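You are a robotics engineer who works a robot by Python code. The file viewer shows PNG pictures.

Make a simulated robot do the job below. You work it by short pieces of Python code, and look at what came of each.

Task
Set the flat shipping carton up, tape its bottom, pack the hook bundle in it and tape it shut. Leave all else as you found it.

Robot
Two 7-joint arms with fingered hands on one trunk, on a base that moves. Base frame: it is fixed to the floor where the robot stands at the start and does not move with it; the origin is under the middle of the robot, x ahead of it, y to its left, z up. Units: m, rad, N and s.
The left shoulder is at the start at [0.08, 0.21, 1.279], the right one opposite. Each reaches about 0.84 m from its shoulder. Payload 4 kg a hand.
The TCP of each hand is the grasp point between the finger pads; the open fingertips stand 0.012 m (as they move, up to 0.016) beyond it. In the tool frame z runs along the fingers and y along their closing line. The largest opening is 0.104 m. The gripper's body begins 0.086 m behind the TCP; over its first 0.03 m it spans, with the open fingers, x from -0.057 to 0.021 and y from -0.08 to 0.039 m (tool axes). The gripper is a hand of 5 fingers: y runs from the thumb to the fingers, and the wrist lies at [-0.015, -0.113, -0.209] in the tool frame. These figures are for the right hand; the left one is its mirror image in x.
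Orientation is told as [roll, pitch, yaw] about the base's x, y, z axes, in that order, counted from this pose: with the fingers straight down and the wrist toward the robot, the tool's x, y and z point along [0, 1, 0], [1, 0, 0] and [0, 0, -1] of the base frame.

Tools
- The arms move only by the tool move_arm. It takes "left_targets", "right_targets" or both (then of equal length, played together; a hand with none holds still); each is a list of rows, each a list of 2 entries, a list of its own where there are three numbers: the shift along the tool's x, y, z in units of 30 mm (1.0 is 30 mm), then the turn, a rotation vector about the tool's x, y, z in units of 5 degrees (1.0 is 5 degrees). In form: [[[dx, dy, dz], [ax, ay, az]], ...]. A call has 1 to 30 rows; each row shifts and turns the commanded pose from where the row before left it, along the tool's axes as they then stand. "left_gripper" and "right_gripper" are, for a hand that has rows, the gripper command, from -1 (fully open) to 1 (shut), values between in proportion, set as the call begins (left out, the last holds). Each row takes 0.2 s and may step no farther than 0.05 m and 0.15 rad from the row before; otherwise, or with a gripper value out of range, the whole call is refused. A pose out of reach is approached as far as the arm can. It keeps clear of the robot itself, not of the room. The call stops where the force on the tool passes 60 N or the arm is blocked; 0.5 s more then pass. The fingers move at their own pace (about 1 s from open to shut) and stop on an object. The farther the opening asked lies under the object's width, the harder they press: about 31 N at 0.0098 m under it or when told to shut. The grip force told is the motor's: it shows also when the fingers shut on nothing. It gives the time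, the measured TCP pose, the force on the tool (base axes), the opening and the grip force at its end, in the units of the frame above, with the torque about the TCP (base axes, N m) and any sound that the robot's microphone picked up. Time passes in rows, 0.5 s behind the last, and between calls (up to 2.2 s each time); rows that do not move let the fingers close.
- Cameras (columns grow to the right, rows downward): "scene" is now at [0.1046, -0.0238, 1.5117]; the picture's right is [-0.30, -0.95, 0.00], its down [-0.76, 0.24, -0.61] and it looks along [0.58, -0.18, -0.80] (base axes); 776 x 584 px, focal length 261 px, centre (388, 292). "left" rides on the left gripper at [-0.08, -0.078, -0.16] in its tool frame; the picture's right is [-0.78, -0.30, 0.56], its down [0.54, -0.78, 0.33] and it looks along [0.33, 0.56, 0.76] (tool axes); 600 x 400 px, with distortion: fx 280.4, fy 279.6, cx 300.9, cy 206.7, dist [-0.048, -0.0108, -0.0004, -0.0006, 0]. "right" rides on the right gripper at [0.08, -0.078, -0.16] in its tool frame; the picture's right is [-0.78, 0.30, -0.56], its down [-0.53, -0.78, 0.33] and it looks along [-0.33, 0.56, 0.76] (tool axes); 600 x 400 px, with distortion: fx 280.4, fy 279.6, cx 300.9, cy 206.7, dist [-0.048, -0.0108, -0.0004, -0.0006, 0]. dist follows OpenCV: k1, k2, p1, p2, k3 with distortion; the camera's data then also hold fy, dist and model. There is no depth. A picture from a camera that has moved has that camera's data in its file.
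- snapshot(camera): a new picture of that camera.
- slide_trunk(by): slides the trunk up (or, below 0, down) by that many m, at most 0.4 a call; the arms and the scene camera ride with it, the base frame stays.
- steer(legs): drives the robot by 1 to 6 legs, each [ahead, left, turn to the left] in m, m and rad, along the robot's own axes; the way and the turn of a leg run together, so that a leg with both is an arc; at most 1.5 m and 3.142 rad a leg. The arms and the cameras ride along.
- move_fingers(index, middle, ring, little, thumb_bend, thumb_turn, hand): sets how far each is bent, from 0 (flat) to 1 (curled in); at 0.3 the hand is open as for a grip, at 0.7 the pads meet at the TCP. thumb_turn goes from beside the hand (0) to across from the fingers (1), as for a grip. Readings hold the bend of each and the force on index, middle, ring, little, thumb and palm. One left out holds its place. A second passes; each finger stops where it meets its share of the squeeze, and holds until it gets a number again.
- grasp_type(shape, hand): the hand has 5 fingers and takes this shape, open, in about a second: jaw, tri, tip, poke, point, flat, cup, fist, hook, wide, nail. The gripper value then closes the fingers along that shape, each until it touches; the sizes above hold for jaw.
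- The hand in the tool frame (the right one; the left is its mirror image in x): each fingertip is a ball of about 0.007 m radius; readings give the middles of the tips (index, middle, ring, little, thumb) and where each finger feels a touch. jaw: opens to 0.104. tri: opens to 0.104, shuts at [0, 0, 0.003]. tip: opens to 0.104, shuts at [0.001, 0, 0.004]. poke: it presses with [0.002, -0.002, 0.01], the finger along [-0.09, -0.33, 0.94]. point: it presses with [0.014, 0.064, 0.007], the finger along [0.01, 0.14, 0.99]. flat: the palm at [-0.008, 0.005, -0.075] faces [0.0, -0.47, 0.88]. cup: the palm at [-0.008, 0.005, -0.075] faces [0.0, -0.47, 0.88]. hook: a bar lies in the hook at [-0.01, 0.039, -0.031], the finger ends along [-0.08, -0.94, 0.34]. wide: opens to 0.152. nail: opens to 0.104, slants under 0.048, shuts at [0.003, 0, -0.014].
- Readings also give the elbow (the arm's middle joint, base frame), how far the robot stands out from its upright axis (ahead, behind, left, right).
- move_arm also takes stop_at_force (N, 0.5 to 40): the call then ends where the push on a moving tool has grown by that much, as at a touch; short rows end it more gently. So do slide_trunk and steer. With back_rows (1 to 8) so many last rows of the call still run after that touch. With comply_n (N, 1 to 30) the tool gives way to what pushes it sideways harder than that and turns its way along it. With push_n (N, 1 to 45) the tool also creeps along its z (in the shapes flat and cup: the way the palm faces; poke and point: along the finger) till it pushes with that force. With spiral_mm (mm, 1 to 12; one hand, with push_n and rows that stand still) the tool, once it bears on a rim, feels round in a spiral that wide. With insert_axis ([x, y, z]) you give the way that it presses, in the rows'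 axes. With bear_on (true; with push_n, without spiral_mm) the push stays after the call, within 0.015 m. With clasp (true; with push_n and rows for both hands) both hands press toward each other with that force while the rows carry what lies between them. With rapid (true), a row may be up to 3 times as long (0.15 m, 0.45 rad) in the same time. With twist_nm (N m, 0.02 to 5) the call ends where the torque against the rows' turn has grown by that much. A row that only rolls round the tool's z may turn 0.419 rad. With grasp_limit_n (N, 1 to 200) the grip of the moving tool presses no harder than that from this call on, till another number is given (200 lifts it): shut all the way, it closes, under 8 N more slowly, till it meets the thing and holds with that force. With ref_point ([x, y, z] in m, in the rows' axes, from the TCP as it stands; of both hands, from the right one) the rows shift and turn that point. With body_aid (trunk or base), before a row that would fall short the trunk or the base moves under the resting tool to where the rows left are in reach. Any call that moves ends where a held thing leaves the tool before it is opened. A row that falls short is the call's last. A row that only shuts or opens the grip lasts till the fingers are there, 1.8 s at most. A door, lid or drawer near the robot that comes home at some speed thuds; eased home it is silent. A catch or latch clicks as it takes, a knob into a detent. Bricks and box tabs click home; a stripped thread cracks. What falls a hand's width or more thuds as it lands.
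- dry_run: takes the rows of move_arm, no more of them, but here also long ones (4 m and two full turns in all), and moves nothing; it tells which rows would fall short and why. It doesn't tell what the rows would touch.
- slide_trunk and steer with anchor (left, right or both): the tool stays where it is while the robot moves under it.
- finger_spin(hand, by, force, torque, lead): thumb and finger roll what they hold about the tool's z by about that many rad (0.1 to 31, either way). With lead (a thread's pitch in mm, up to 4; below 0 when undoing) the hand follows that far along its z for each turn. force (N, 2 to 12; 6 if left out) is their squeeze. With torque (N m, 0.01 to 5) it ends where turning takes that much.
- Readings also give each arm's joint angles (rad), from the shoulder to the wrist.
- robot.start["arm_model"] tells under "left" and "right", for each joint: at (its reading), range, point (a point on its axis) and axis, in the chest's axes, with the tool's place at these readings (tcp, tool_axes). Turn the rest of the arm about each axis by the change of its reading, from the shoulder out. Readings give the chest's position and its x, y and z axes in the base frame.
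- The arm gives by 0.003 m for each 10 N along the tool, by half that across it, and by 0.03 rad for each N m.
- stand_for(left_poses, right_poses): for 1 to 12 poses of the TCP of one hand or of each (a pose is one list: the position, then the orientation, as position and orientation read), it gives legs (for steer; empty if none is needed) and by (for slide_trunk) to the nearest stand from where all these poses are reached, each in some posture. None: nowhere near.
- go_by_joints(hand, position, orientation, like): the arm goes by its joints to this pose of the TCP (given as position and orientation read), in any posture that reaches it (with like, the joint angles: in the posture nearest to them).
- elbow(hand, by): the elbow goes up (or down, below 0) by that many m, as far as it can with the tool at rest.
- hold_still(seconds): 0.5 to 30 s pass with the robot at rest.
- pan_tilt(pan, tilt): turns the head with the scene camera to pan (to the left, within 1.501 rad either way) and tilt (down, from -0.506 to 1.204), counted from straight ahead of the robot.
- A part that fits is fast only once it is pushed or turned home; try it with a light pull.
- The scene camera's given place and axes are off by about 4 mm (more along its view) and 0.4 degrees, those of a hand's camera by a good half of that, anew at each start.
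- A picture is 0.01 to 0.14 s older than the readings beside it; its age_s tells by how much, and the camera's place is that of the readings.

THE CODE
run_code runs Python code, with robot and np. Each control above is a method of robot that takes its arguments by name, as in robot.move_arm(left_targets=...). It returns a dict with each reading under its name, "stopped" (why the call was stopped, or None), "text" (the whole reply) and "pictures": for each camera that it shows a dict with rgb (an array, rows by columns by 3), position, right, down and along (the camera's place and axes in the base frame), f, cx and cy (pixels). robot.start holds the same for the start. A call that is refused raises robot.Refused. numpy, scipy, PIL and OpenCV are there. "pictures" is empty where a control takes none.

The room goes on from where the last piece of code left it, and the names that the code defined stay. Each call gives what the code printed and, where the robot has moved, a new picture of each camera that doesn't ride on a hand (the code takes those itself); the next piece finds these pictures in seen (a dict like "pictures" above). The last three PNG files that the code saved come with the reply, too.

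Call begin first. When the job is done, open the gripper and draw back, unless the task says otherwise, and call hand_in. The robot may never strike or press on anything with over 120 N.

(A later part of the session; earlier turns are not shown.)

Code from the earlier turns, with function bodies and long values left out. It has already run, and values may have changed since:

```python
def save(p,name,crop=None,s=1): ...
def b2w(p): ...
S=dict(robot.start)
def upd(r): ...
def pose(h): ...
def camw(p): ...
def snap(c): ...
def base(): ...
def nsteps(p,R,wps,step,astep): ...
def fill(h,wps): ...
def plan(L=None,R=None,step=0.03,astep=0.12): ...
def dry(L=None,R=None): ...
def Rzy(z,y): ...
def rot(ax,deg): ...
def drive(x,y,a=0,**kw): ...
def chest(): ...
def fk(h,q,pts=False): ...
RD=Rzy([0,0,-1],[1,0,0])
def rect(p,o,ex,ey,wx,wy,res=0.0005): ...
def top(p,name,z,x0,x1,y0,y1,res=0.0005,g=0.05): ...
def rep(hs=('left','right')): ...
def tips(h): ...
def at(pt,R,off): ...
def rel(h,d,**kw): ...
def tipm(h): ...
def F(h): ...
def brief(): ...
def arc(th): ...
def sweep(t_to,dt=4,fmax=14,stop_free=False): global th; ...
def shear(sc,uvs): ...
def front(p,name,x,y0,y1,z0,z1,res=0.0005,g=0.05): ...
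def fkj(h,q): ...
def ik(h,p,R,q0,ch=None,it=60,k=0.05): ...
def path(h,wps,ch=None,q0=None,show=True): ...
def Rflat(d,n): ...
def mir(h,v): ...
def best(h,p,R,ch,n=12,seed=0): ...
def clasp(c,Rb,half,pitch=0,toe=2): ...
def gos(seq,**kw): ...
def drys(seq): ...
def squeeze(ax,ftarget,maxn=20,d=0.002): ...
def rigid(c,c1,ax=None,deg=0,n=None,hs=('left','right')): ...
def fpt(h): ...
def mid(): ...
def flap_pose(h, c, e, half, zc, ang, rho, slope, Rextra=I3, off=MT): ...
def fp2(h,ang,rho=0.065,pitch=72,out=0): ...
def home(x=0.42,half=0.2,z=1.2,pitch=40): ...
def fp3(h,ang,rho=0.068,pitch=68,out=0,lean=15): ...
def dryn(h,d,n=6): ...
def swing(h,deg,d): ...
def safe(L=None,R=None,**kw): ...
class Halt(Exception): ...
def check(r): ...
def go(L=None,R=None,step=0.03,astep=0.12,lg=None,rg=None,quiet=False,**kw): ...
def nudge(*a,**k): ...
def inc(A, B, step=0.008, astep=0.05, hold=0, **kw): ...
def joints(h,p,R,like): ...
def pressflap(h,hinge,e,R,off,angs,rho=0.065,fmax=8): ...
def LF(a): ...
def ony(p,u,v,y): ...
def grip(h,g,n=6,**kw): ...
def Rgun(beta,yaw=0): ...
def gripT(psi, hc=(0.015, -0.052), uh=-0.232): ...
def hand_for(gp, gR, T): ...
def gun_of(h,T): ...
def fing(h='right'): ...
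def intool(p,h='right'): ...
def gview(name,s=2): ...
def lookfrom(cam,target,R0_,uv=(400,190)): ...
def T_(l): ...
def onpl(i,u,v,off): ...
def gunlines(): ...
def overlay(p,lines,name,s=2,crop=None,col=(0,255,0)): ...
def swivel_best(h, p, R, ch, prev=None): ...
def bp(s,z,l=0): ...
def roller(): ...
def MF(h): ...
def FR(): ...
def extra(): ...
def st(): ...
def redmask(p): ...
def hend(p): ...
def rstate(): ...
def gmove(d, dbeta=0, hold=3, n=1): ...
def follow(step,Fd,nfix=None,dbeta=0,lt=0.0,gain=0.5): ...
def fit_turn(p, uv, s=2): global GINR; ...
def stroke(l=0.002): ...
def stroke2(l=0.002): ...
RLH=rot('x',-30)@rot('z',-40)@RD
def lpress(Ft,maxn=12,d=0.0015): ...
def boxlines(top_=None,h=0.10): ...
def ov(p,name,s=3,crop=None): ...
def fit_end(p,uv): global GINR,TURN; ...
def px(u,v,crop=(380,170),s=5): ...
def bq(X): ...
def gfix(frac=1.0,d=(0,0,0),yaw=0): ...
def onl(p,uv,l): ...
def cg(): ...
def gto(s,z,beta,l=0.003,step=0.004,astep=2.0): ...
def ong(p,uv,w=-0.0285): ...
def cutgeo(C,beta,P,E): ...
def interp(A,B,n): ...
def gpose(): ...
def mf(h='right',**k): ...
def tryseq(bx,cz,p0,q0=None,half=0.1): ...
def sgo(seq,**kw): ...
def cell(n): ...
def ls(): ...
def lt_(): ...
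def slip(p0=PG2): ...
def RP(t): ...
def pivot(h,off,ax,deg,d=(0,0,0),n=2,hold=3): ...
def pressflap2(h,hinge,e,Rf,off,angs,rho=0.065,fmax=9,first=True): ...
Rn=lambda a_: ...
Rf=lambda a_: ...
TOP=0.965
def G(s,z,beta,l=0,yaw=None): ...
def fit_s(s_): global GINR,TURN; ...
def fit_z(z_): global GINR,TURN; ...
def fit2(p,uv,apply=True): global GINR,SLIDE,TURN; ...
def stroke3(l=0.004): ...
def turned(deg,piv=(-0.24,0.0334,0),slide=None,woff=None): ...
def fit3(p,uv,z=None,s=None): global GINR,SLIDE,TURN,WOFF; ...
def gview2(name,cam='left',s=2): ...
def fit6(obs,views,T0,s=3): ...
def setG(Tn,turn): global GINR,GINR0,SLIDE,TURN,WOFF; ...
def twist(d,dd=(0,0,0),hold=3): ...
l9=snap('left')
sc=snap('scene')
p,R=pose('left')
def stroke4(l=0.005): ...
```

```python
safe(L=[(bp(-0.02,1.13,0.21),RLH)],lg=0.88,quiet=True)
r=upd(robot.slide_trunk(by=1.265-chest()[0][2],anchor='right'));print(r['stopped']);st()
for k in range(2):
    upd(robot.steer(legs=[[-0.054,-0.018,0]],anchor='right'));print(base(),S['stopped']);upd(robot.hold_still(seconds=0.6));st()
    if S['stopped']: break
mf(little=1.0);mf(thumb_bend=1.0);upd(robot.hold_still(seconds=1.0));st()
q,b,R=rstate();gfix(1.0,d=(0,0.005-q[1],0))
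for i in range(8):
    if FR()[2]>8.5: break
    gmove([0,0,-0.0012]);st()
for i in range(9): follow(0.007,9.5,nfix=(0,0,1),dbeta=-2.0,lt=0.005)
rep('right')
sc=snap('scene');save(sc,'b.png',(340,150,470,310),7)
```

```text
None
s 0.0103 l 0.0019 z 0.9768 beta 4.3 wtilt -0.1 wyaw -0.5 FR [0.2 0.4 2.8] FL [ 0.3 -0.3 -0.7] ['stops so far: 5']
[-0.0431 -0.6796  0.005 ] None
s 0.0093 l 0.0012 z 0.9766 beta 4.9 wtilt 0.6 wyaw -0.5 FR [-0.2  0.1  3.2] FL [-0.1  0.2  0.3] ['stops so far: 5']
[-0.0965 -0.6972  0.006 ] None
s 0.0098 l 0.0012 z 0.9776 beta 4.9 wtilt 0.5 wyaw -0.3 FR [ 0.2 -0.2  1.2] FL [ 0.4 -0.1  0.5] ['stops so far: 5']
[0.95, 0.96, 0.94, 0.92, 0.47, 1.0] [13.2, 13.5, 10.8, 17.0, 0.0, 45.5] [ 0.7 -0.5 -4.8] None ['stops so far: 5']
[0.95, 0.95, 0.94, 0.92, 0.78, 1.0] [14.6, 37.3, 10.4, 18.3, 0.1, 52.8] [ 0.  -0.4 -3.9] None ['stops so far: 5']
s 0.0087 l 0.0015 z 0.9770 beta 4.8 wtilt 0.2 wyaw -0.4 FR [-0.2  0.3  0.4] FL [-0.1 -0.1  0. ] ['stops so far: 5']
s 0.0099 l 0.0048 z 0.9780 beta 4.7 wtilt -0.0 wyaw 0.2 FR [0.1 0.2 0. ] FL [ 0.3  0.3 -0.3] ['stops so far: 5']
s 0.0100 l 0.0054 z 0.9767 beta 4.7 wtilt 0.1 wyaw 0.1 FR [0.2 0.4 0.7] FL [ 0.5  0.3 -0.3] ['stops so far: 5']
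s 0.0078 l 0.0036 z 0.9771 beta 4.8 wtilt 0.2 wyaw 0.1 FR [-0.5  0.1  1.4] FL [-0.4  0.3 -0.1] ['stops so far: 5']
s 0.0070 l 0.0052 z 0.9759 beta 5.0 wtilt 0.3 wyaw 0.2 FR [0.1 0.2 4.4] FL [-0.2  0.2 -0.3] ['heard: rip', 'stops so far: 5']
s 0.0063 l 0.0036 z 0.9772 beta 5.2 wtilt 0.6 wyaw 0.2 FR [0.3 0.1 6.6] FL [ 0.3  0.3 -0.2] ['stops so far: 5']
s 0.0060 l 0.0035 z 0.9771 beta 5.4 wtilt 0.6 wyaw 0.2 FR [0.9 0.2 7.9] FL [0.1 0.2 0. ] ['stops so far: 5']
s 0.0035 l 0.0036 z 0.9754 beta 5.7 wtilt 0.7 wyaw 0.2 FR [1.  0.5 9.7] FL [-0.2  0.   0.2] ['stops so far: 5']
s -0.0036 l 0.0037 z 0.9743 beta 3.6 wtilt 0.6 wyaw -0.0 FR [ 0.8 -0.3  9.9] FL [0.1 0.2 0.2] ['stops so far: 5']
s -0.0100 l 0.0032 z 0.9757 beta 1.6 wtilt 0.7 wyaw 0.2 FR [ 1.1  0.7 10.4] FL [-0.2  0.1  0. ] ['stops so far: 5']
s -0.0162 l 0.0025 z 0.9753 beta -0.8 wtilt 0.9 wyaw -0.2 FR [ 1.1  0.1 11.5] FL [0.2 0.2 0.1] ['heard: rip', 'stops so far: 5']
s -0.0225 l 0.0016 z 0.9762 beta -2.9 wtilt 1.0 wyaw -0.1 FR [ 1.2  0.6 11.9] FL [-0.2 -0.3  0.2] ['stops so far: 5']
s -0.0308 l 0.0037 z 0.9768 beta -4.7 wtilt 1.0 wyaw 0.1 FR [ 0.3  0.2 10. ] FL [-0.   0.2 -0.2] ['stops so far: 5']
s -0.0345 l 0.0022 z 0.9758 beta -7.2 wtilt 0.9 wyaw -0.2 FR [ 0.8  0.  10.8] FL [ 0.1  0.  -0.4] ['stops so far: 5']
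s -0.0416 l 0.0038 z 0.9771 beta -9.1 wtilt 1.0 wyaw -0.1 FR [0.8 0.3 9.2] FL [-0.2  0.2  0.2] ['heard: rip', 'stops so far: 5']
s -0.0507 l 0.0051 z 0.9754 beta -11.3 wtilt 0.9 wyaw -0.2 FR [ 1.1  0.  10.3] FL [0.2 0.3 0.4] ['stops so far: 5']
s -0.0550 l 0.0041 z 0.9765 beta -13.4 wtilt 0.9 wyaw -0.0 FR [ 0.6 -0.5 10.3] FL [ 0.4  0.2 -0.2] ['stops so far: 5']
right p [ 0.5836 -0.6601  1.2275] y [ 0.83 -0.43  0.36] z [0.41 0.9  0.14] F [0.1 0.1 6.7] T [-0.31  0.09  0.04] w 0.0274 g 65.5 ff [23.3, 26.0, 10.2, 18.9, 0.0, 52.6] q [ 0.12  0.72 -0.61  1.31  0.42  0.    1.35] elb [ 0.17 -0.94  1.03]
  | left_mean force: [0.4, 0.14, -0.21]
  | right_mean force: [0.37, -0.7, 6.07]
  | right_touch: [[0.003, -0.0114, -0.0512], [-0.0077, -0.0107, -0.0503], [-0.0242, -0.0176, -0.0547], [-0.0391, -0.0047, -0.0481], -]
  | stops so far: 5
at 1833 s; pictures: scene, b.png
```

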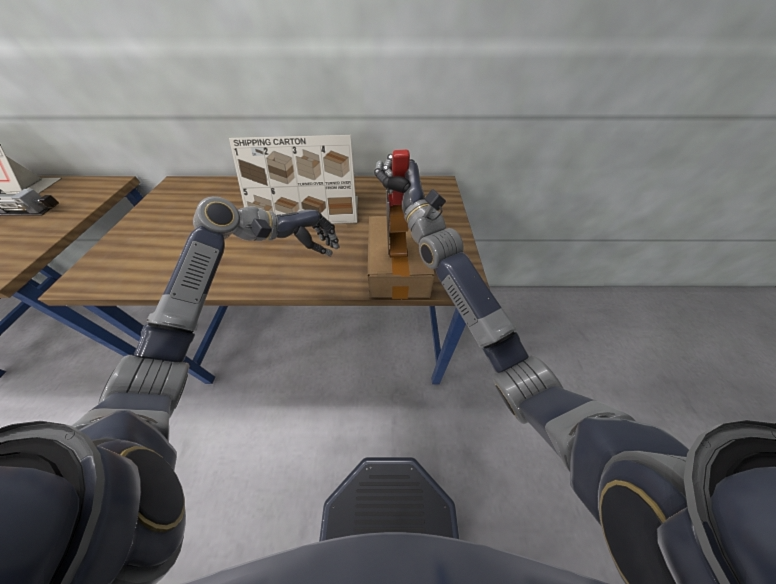

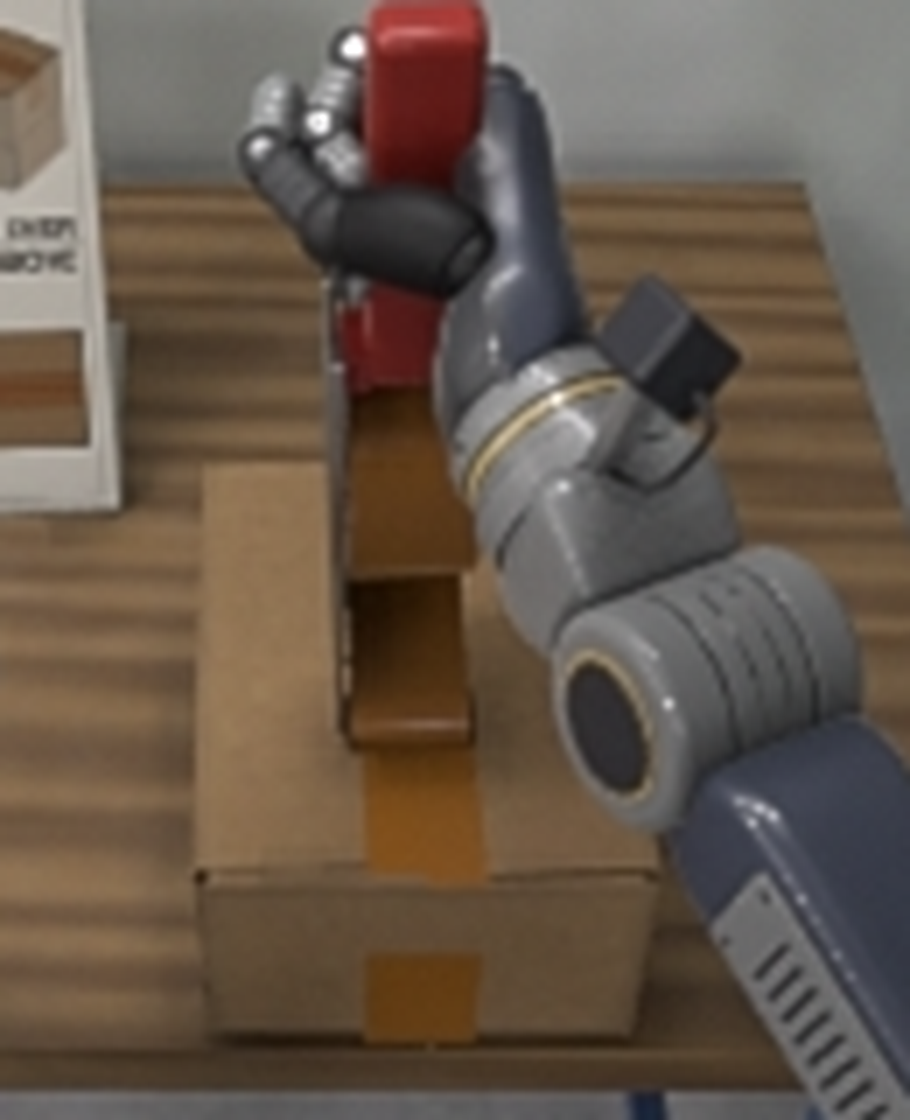

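```python
for i in range(6): follow(0.007,9.5,nfix=(0,0,1),dbeta=-3.2,lt=0.003)
safe(L=[(bp(-0.03,TOP+0.05,0.068),RLH)],quiet=True)
r=go(L=[(bp(-0.03,TOP+0.02,0.068),RLH)],step=0.005,quiet=True)
lpress(13,maxn=16)
st()
pl=snap('left');ov(pl,'b.png',s=4,crop=(330,120,600,400))
```

```text
s -0.0628 l 0.0053 z 0.9770 beta -16.7 wtilt 0.6 wyaw -0.0 FR [0.6 0.1 8.9] FL [ 0.  -0.2 -0.4] ['heard: rip', 'stops so far: 5']
s -0.0708 l 0.0055 z 0.9763 beta -20.0 wtilt 0.5 wyaw -0.5 FR [ 0.4 -0.2  9. ] FL [-0.2  0.1  0. ] ['stops so far: 5']
s -0.0772 l 0.0052 z 0.9761 beta -23.2 wtilt 0.5 wyaw -0.4 FR [ 0.8 -0.2  7.5] FL [ 0.3 -0.  -0.4] ['stops so far: 5']
s -0.0825 l 0.0029 z 0.9755 beta -26.9 wtilt 0.5 wyaw -0.4 FR [0.3 0.1 9.1] FL [-0.1  0.2  0.2] ['stops so far: 5']
s -0.0890 l 0.0056 z 0.9745 beta -30.0 wtilt 0.5 wyaw -0.5 FR [0.8 0.1 7.4] FL [-0.   0.4 -0.2] ['heard: rip', 'stops so far: 5']
s -0.0963 l 0.0032 z 0.9751 beta -33.4 wtilt 0.6 wyaw -0.6 FR [ 0.1 -0.2  8.1] FL [-0.   0.1 -0.1] ['stops so far: 5']
left [ 0.5993 -0.6588  0.9808] [-1.6  0.4 13.4] [0.0, 0.0, 6.1, 0.1, 7.1, 0.0]
s -0.0958 l 0.0045 z 0.9744 beta -33.4 wtilt 0.5 wyaw -0.5 FR [ 0.9 -0.1  7. ] FL [-1.6  0.4 13.4] ['stops so far: 5']
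at 1854 s; pictures: scene, b.png
```

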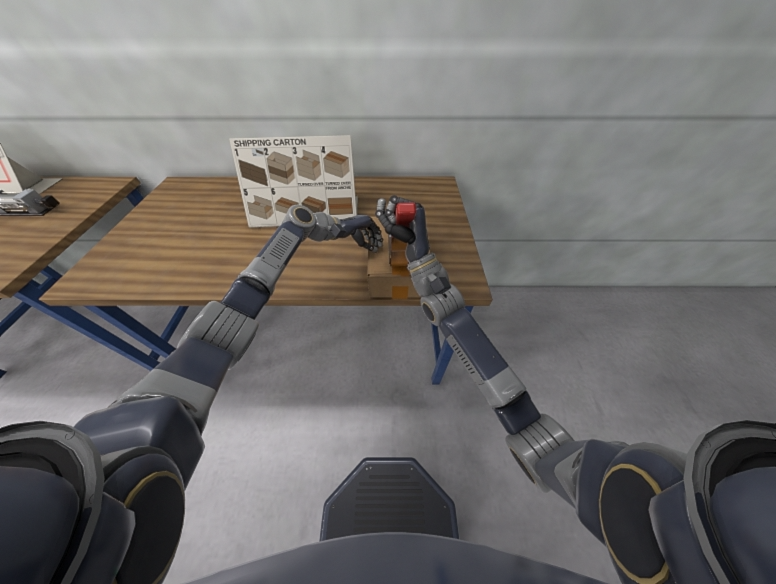

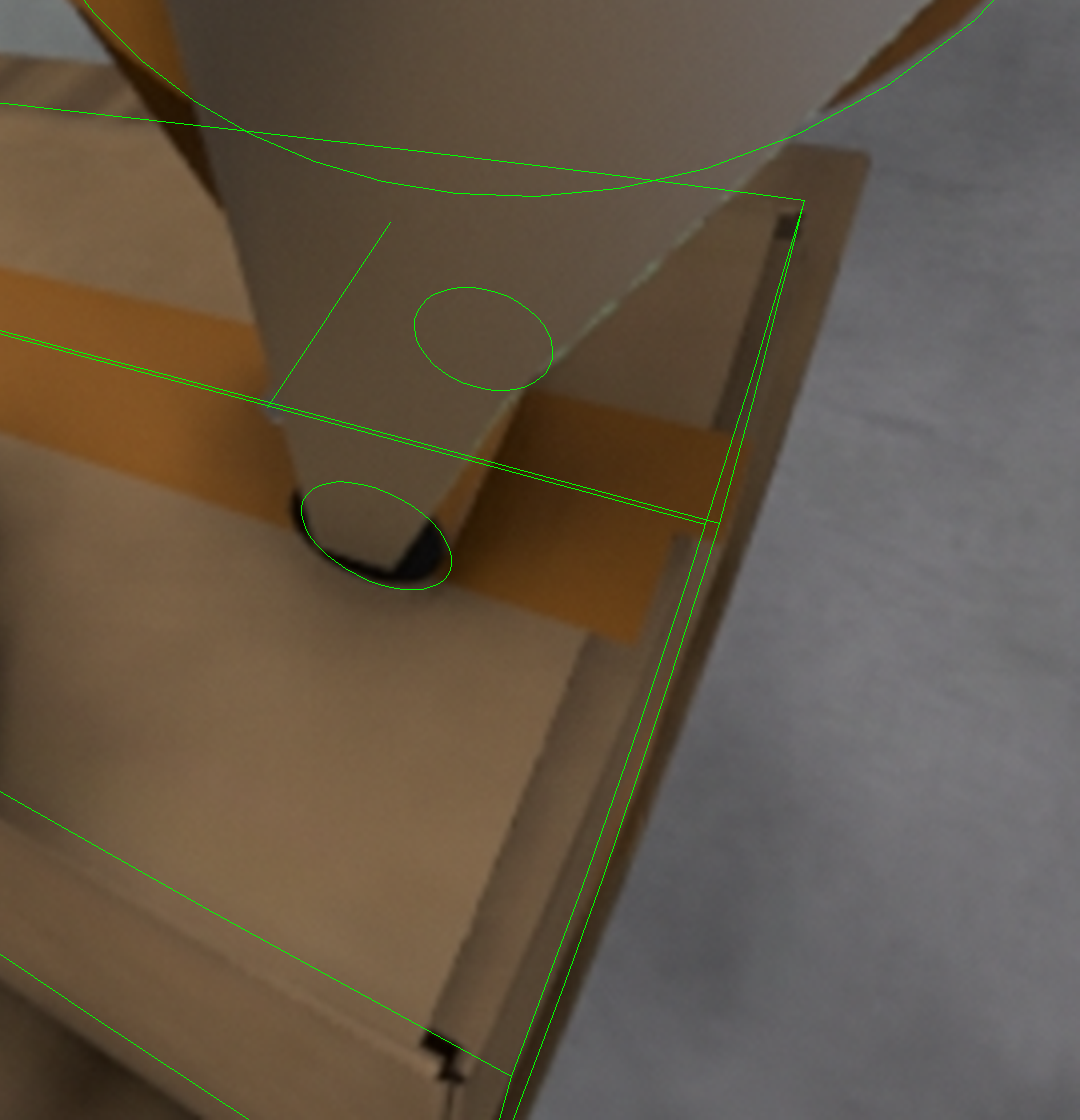

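```python
fit3(pl,(330+368/4-.5,120+526/4-.5),z=0.977)
for i in range(8):
    follow(0.0035,8.5,nfix=(0,0,1),dbeta=-2.6,lt=0.004,gain=0.7)
    if rstate()[0][0]<-0.124: break
rep('right')
pl=snap('left');ov(pl,'b.png',s=4,crop=(330,120,600,400))
```

```text
turn,slide,woff(cm) [-3.2261 -0.2176  0.2456] [-0.  -0.  -0.  -0.2 -0. ] s -0.0950 l 0.0047 z 0.9770 beta -34.0 wtilt 0.5 wyaw -0.5
s -0.0989 l 0.0041 z 0.9772 beta -36.4 wtilt 0.5 wyaw -0.3 FR [0.3 0.1 8.1] FL [-1.  -0.4 12.7] ['stops so far: 5']
s -0.1011 l 0.0048 z 0.9759 beta -39.1 wtilt 0.5 wyaw -0.1 FR [0.4 0.5 7. ] FL [-0.9  0.5 13. ] ['stops so far: 5']
s -0.1059 l 0.0036 z 0.9763 beta -41.9 wtilt 0.5 wyaw -0.1 FR [0.6 0.5 7.3] FL [-1.   0.1 13.5] ['stops so far: 5']
s -0.1097 l 0.0022 z 0.9753 beta -44.3 wtilt 0.5 wyaw -0.7 FR [0.7 0.1 7.6] FL [-0.3  0.2 13.3] ['stops so far: 5']
s -0.1129 l 0.0042 z 0.9750 beta -47.1 wtilt 0.4 wyaw -0.7 FR [ 0.2 -0.3  7.8] FL [-0.5 -0.3 13.5] ['heard: rip', 'stops so far: 5']
s -0.1163 l 0.0051 z 0.9745 beta -49.8 wtilt 0.4 wyaw -0.5 FR [0.7 0.2 7.5] FL [-1.8 -0.1 13.9] ['stops so far: 5']
s -0.1191 l 0.0035 z 0.9734 beta -52.5 wtilt 0.4 wyaw -0.5 FR [0.9 0.4 6.7] FL [-2.7 -0.3 13.8] ['stops so far: 5']
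s -0.1242 l 0.0039 z 0.9743 beta -55.0 wtilt 0.3 wyaw -0.4 FR [0.4 0.1 6.7] FL [-2.4 -0.2 13.6] ['stops so far: 5']
right p [ 0.3479 -0.6706  1.1658] y [ 0.39 -0.45  0.8 ] z [0.21 0.89 0.4 ] F [ 0.4 -0.1  2.7] T [-0.09 -0.81  0.05] w 0.0274 g 66.0 ff [22.3, 24.7, 9.8, 22.9, 0.1, 52.8] q [ 0.55  0.15 -1.02  1.48 -0.13  0.99  1.28] elb [ 0.   -0.94  0.97]
  | left_mean force: [-2.4, 0.42, 13.58]
  | left_touch: [-, -, [0.0306, 0.0096, 0.0086], -, [0.0062, -0.0112, 0.0114]]
  | right_mean force: [0.3, -0.14, 2.5]
  | right_touch: [[0.0032, -0.012, -0.0509], [-0.0079, -0.0111, -0.0498], [-0.0251, -0.0162, -0.0552], [-0.0392, -0.0028, -0.0483], -]
  | stops so far: 5
at 1865 s; pictures: scene, b.png
```

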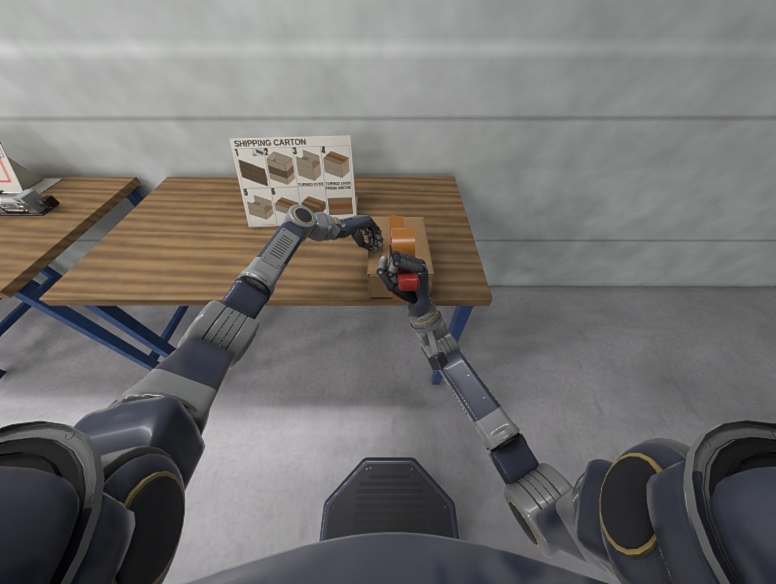

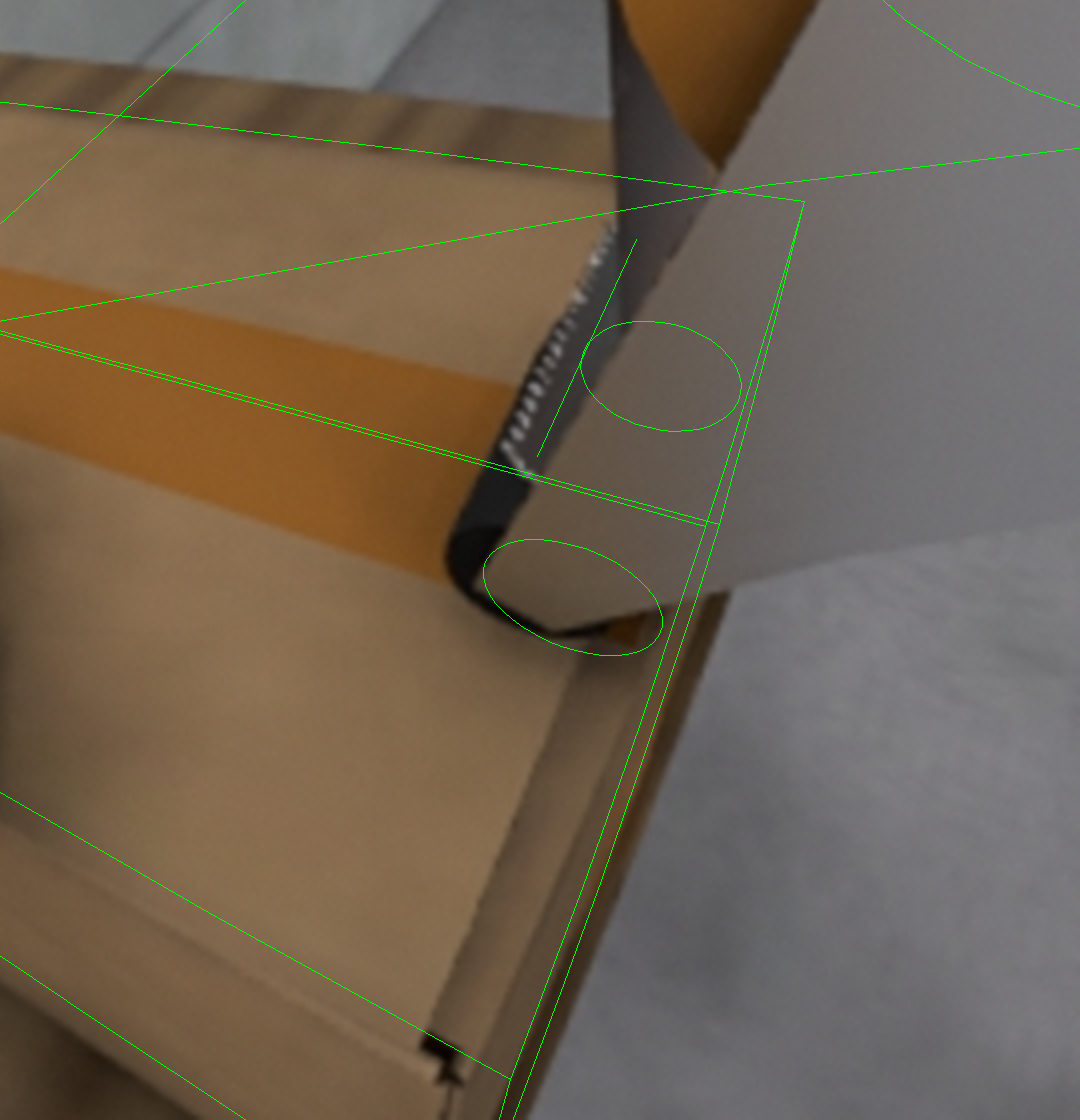

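```python
fit3(pl,(330+537/4-.5,120+580/4-.5),z=0.977)
for i in range(5):
    if rstate()[0][0]<-0.129: break
    follow(0.003,6,nfix=(0,0,1),dbeta=-0.3,lt=0.004,gain=0.6)
for i in range(14):
    f=FR();q,b,R=rstate()
    if (f[0]<-2.5 and abs(f[2])<1.2) or np.linalg.norm(f)<1.2: break
    follow(0.002,4.5,nfix=None if np.linalg.norm(f)>2.5 else (-0.7,0,0.7),dbeta=0,lt=0.004)
pl=snap('left');ov(pl,'b.png',s=4,crop=(330,120,600,400))
```

```text
turn,slide,woff(cm) [-2.0892 -0.0713  0.1829] [ 0.  -0.   0.   0.1 -0.1] s -0.1198 l 0.0046 z 0.9770 beta -56.2 wtilt 0.3 wyaw -0.4
s -0.1214 l 0.0053 z 0.9759 beta -56.3 wtilt 0.4 wyaw -0.5 FR [ 0.7 -0.   7.3] FL [-2.7 -0.4 13.4] ['stops so far: 5']
s -0.1251 l 0.0049 z 0.9759 beta -56.7 wtilt 0.1 wyaw -0.6 FR [ 0.2 -0.   6.4] FL [-2.5 -0.3 13.8] ['stops so far: 5']
s -0.1288 l 0.0054 z 0.9772 beta -56.8 wtilt 0.2 wyaw -0.5 FR [0.1 0.  6.3] FL [-1.6 -0.2 13.1] ['stops so far: 5']
s -0.1317 l 0.0052 z 0.9754 beta -56.9 wtilt 0.2 wyaw -0.4 FR [0.4 0.5 6. ] FL [-1.2 -0.8 13.6] ['stops so far: 5']
s -0.1347 l 0.0055 z 0.9756 beta -56.5 wtilt 0.2 wyaw -0.4 FR [0.4 0.8 5.5] FL [-0.8 -0.1 14.2] ['stops so far: 5']
s -0.1424 l 0.0040 z 0.9715 beta -54.8 wtilt 0.1 wyaw -1.0 FR [-2.7  0.4  4.2] FL [-0.5 -1.  13.2] ['stops so far: 5']
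s -0.1423 l 0.0069 z 0.9718 beta -55.3 wtilt -0.2 wyaw -0.8 FR [-2.   0.2  0.9] FL [-1.3 -0.4 13.3] ['stops so far: 5']
s -0.1415 l 0.0047 z 0.9699 beta -55.4 wtilt -0.2 wyaw -0.7 FR [-2.   0.3  1.1] FL [-1.1 -0.3 14. ] ['stops so far: 5']
s -0.1420 l 0.0032 z 0.9663 beta -55.2 wtilt -0.3 wyaw -0.8 FR [-1.6  0.1  0.2] FL [-2.1 -0.1 13.8] ['stops so far: 5']
s -0.1418 l 0.0052 z 0.9641 beta -55.3 wtilt -0.2 wyaw -0.8 FR [-1.8  0.1  0. ] FL [-1.6  0.5 14. ] ['stops so far: 5']
s -0.1426 l 0.0026 z 0.9626 beta -55.3 wtilt -0.2 wyaw -0.8 FR [-1.9  0.1  0. ] FL [-1.6 -0.  13.2] ['stops so far: 5']
s -0.1412 l 0.0028 z 0.9625 beta -55.9 wtilt -0.2 wyaw -0.9 FR [-1.1  0.2  0.1] FL [-0.9 -0.8 13.3] ['stops so far: 5']
at 1878 s; pictures: scene, b.png
```

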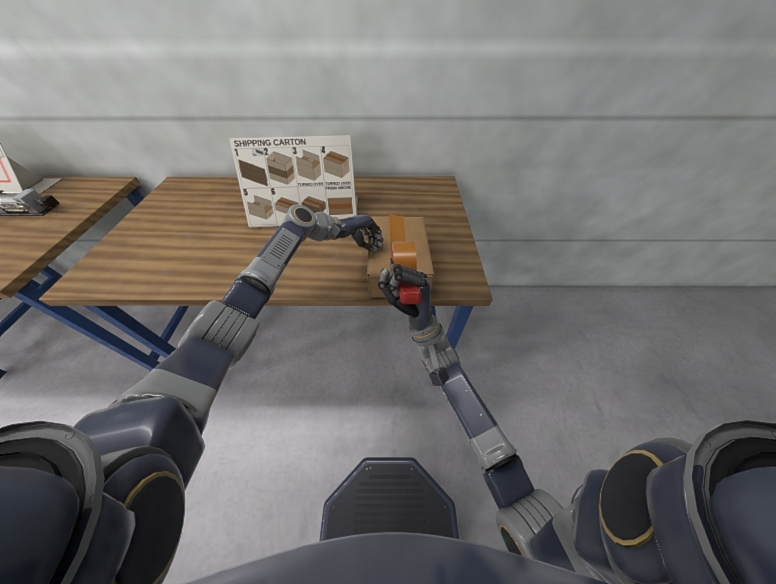

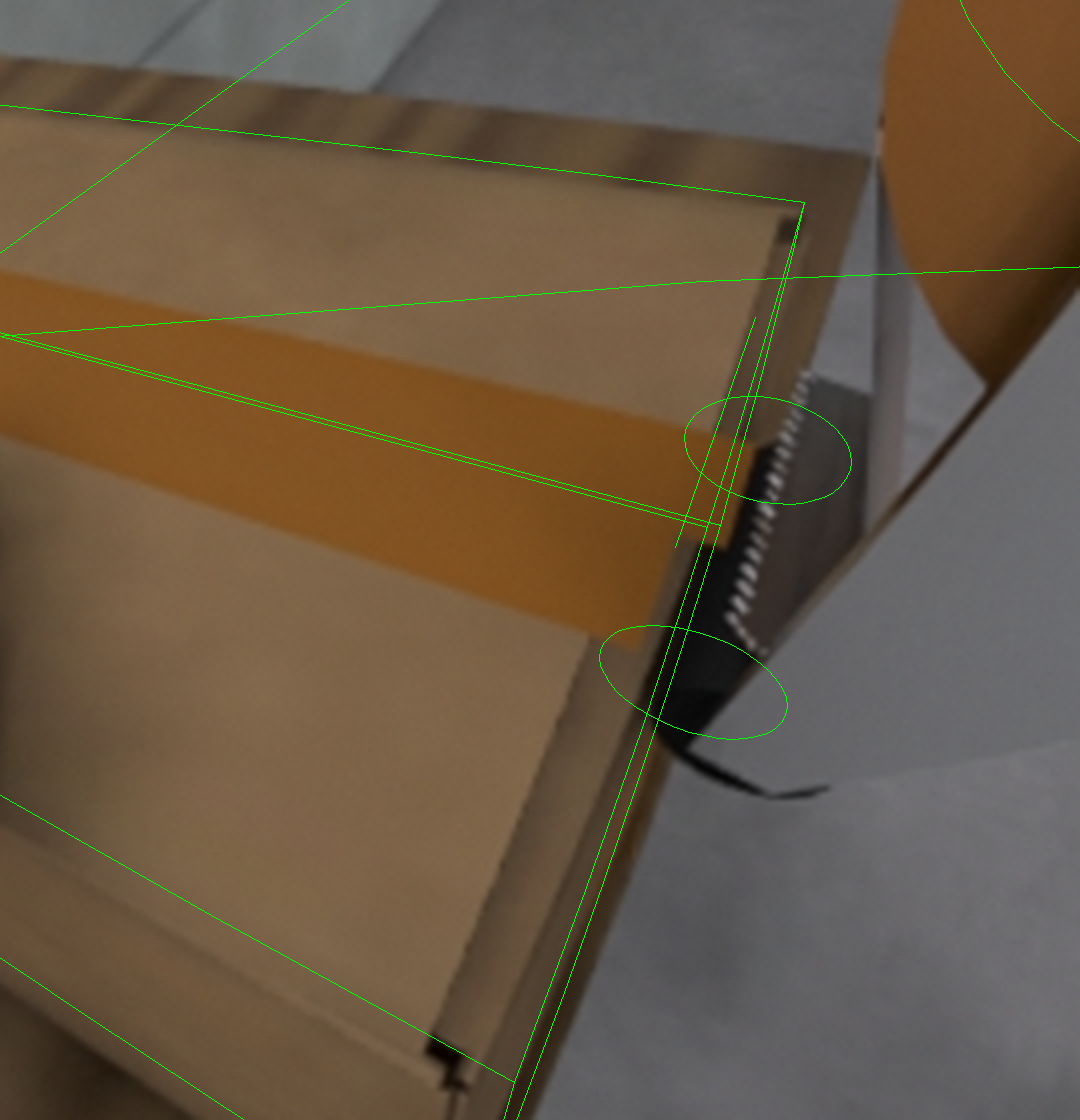

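```python
fit_end(pl,(330+745/4-.5,120+743/4-.5))
gfix(1.0,yaw=-2.3,d=(0,0.001,0))
SW=rstate()[0][0];print(SW)
for i in range(18):
    twist(-0.7);st()
    if FR()[0]<-6.0 or any('snap' in e for e in extra()):break
fit_s(SW)
rep('right')
pl=snap('left');ov(pl,'b.png',s=4,crop=(330,120,600,400))
```

```text
turn (np.float64(0.28900679555143716), np.float64(-5.100000000000035)) s -0.1499 l 0.0030 z 0.9533 beta -52.9 wtilt -0.2 wyaw -0.9
s -0.1501 l 0.0052 z 0.9547 beta -53.0 wtilt 0.1 wyaw -2.0 FR [-1.4  0.1  0.1] FL [-1.9 -0.1 14. ] ['stops so far: 5']
-0.15014632752397725
s -0.1497 l 0.0064 z 0.9551 beta -53.3 wtilt -0.2 wyaw -2.0 FR [-2.3  0.5 -0.3] FL [-1.  -0.4 13.3] ['stops so far: 5']
s -0.1498 l 0.0056 z 0.9541 beta -53.6 wtilt -0.2 wyaw -2.4 FR [-2.4  0.1 -0.3] FL [-1.9  0.2 14. ] ['stops so far: 5']
s -0.1483 l 0.0050 z 0.9558 beta -54.2 wtilt 0.0 wyaw -2.4 FR [-3.4  0.   0.5] FL [-1.8  0.1 13.6] ['heard: rip', 'stops so far: 5']
s -0.1452 l 0.0064 z 0.9587 beta -54.6 wtilt -0.1 wyaw -1.9 FR [-4.5  0.1  0.5] FL [-0.8 -0.1 13. ] ['stops so far: 5']
s -0.1432 l 0.0053 z 0.9616 beta -55.5 wtilt -0.1 wyaw -2.3 FR [-4.6  0.2 -0.1] FL [-1.5 -0.3 13.5] ['stops so far: 5']
s -0.1435 l 0.0058 z 0.9623 beta -55.7 wtilt 0.0 wyaw -2.3 FR [-4.8  0.1  0.2] FL [-1.4  0.4 13. ] ['stops so far: 5']
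s -0.1414 l 0.0055 z 0.9643 beta -56.4 wtilt 0.1 wyaw -2.1 FR [-5.4  0.2  0.4] FL [-0.2 -0.2 13. ] ['stops so far: 5']
s -0.1398 l 0.0060 z 0.9659 beta -57.1 wtilt -0.1 wyaw -2.3 FR [-5.5  0.1  0.4] FL [-0.2  0.4 13. ] ['stops so far: 5']
s -0.1386 l 0.0061 z 0.9673 beta -57.6 wtilt -0.2 wyaw -2.1 FR [-5.5  0.1 -0.5] FL [-0.4 -0.  13.4] ['stops so far: 5']
s -0.1357 l 0.0060 z 0.9712 beta -58.5 wtilt 0.0 wyaw -2.1 FR [-5.4  0.1 -0.7] FL [-0.3  0.4 13.4] ['stops so far: 5']
s -0.1340 l 0.0065 z 0.9732 beta -59.1 wtilt -0.1 wyaw -2.1 FR [-6.5 -0.1  0.4] FL [ 0.6 -0.2 12.7] ['stops so far: 5']
turn -10.900000000000015 s -0.1503 l 0.0072 z 0.9550 beta -53.3 wtilt -0.1 wyaw -2.1
right p [ 0.3245 -0.6655  1.1545] y [ 0.3  -0.47  0.83] z [0.19 0.88 0.43] F [-6.3 -0.1 -5. ] T [ 0.21  1.62 -0.3 ] w 0.0264 g 71.7 ff [34.0, 25.6, 11.0, 16.0, 0.1, 57.2] q [ 0.55  0.12 -1.02  1.43 -0.16  1.13  1.2 ] elb [-0.   -0.94  0.97]
  | left_mean force: [0.53, -0.36, 12.66]
  | left_touch: [-, -, [0.0311, 0.0094, 0.0083], -, [0.0051, -0.0121, 0.0115]]
  | right_mean force: [-6.43, 1.25, -3.85]
  | right_touch: [[0.0044, -0.0109, -0.0498], [-0.008, -0.0109, -0.0498], [-0.0234, -0.0164, -0.0547], [-0.0328, -0.0204, -0.0555], -]
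  | stops so far: 5
at 1890 s; pictures: scene, b.png
```

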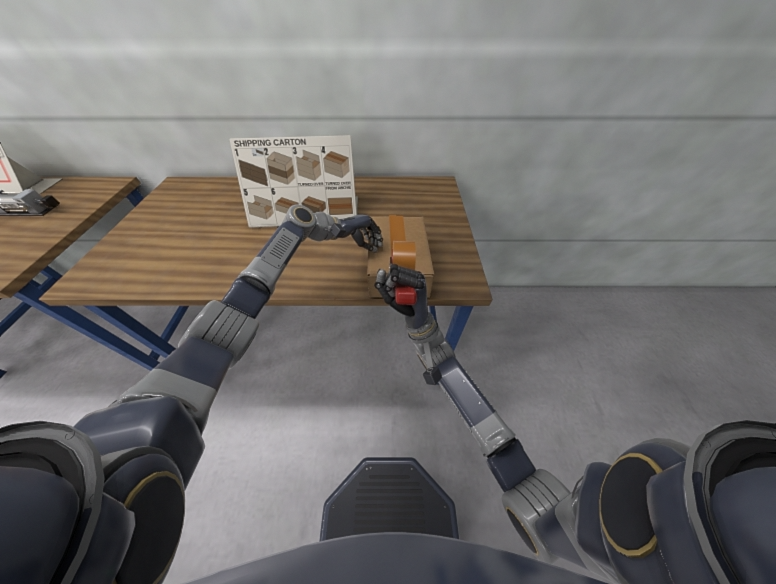

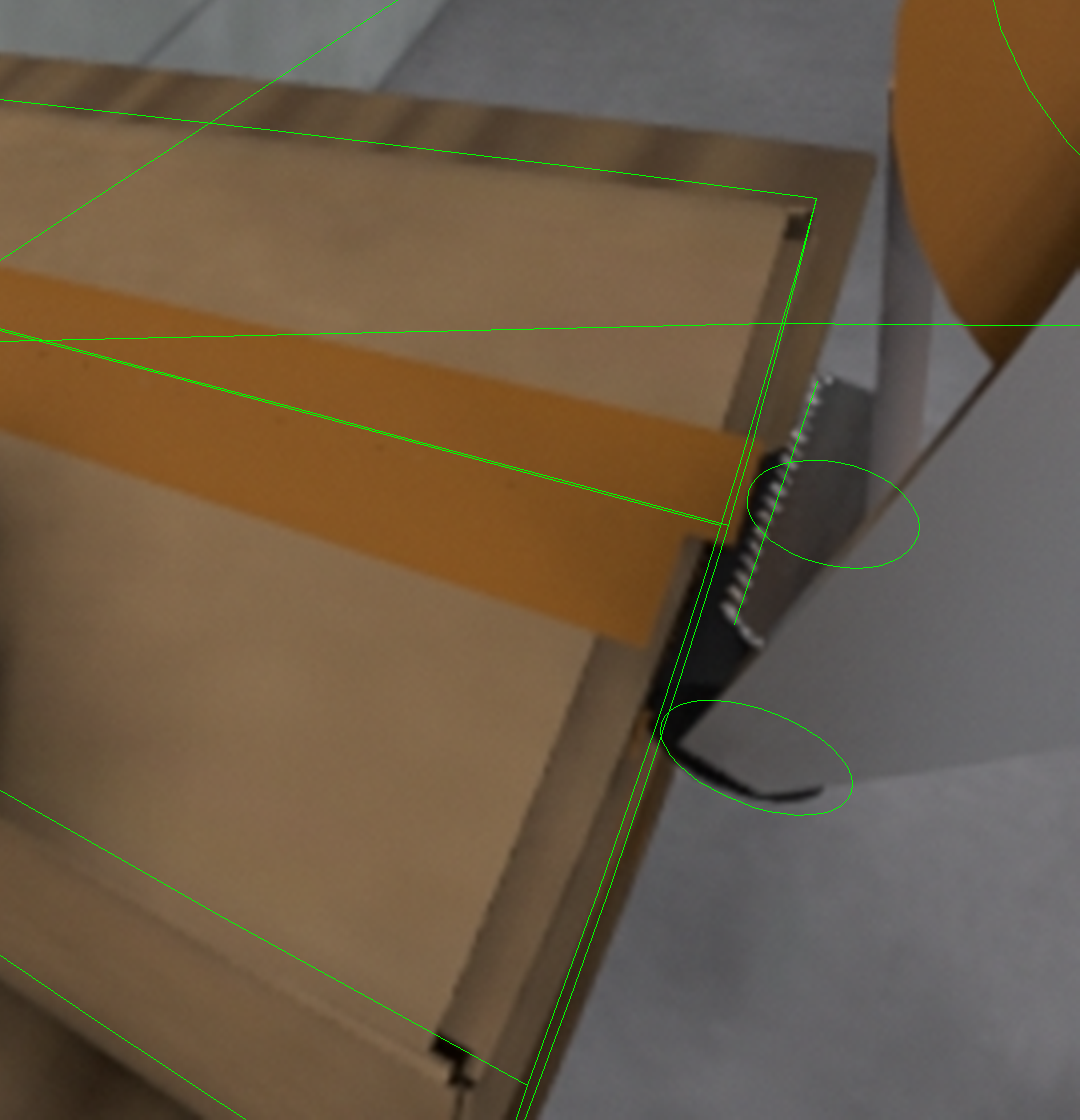

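```python
nr=0
for i in range(18):
    follow(0.003,5.5,nfix=(-1,0,0),lt=0.005,gain=0.6)
    ev=' '.join(extra())
    if 'snap' in ev: print('SNAP');break
    if 'rip' in ev: nr+=1
    if nr>=2 or rstate()[0][2]<0.915: break
print(nr)
pl=snap('left');ov(pl,'b.png',s=4,crop=(330,120,600,400))
```

```text
s -0.1520 l 0.0067 z 0.9519 beta -53.4 wtilt -0.1 wyaw -2.0 FR [-6.   0.4  0.6] FL [-0.7 -0.2 13.4] ['stops so far: 5']
s -0.1515 l 0.0055 z 0.9488 beta -53.5 wtilt -0.3 wyaw -2.2 FR [-5.6  0.7  0.5] FL [-0.4 -0.2 13.3] ['stops so far: 5']
s -0.1514 l 0.0056 z 0.9473 beta -53.7 wtilt -0.2 wyaw -2.1 FR [-4.9  0.4  0.5] FL [-0.1 -0.  13.6] ['stops so far: 5']
s -0.1508 l 0.0050 z 0.9438 beta -53.7 wtilt -0.1 wyaw -2.1 FR [-5.4  0.7  0.5] FL [-0.3 -0.4 13.6] ['stops so far: 5']
s -0.1506 l 0.0043 z 0.9408 beta -53.5 wtilt -0.2 wyaw -2.3 FR [-5.5  0.6  0.8] FL [-0.6  0.2 13.1] ['heard: rip', 'stops so far: 5']
s -0.1511 l 0.0046 z 0.9393 beta -53.5 wtilt -0.2 wyaw -2.2 FR [-5.5  0.2  0.6] FL [ 0.1 -0.2 13.2] ['stops so far: 5']
s -0.1515 l 0.0046 z 0.9354 beta -53.5 wtilt -0.2 wyaw -2.2 FR [-5.5  0.4  0.7] FL [-0.3  0.2 13.2] ['stops so far: 5']
s -0.1513 l 0.0063 z 0.9302 beta -53.4 wtilt -0.2 wyaw -2.1 FR [-5.6  0.   0.6] FL [-0.6  0.1 13.4] ['stops so far: 5']
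s -0.1503 l 0.0059 z 0.9300 beta -53.6 wtilt -0.2 wyaw -2.1 FR [-5.2  0.2  0.4] FL [-0.8  0.7 12.9] ['stops so far: 5']
s -0.1500 l 0.0049 z 0.9259 beta -53.6 wtilt -0.2 wyaw -2.1 FR [-5.7  0.2  0.6] FL [-1.3 -0.2 13.8] ['stops so far: 5']
s -0.1506 l 0.0046 z 0.9227 beta -53.5 wtilt -0.2 wyaw -2.1 FR [-5.4  0.2  0.8] FL [-0.4  0.2 13.3] ['heard: rip', 'stops so far: 5']
2
at 1902 s; pictures: scene, b.png
```

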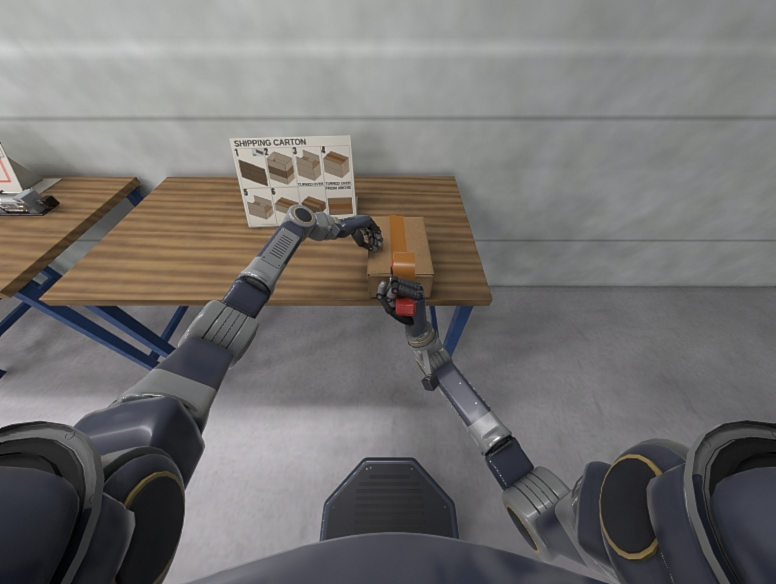

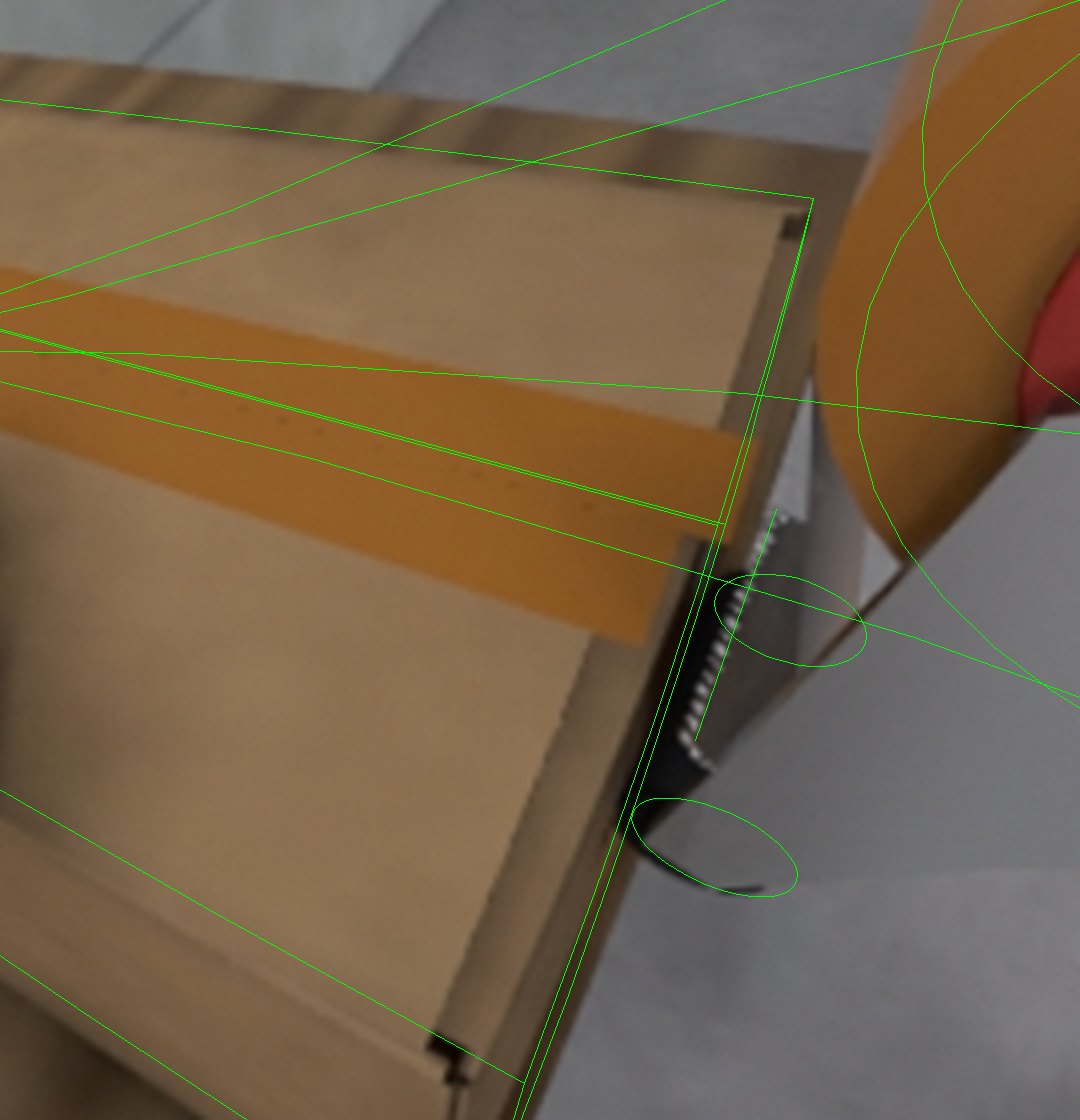

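```python
follow(0.003,5.5,nfix=(-1,0,0),lt=0.005,gain=0.6)
for i in range(8):
    gmove([-0.003,0,-0.0005]);st()
    if FR()[0]>-0.7: break
gmove([-0.008,0,0],n=3);st()
pl=snap('left');ov(pl,'b.png',s=4,crop=(330,120,600,400));save(pl,'a.png',crop=(440,220,600,380),s=6)
```

```text
s -0.1498 l 0.0046 z 0.9187 beta -53.6 wtilt -0.2 wyaw -2.1 FR [-5.2  0.   0.3] FL [-0.5  0.1 13. ] ['stops so far: 5']
s -0.1495 l 0.0056 z 0.9210 beta -54.0 wtilt -0.2 wyaw -1.9 FR [-3.   0.4  0. ] FL [-0.7  0.3 13.9] ['stops so far: 5']
s -0.1501 l 0.0042 z 0.9199 beta -54.5 wtilt -0.2 wyaw -2.1 FR [-2.2  0.4 -0.2] FL [-1.4  0.3 13.6] ['stops so far: 5']
s -0.1523 l 0.0039 z 0.9206 beta -55.0 wtilt -0.0 wyaw -2.1 FR [-1.1 -0.1  0.2] FL [-1.7  0.4 14.5] ['stops so far: 5']
s -0.1566 l 0.0045 z 0.9215 beta -55.1 wtilt 0.1 wyaw -1.8 FR [-0.2  0.3 -0.1] FL [-1.5  0.5 13.8] ['stops so far: 5']
s -0.1643 l 0.0033 z 0.9204 beta -55.1 wtilt 0.1 wyaw -2.0 FR [0.  0.3 0.2] FL [-1.3  0.4 13.7] ['stops so far: 5']
at 1908 s; pictures: scene, b.png, a.png
```

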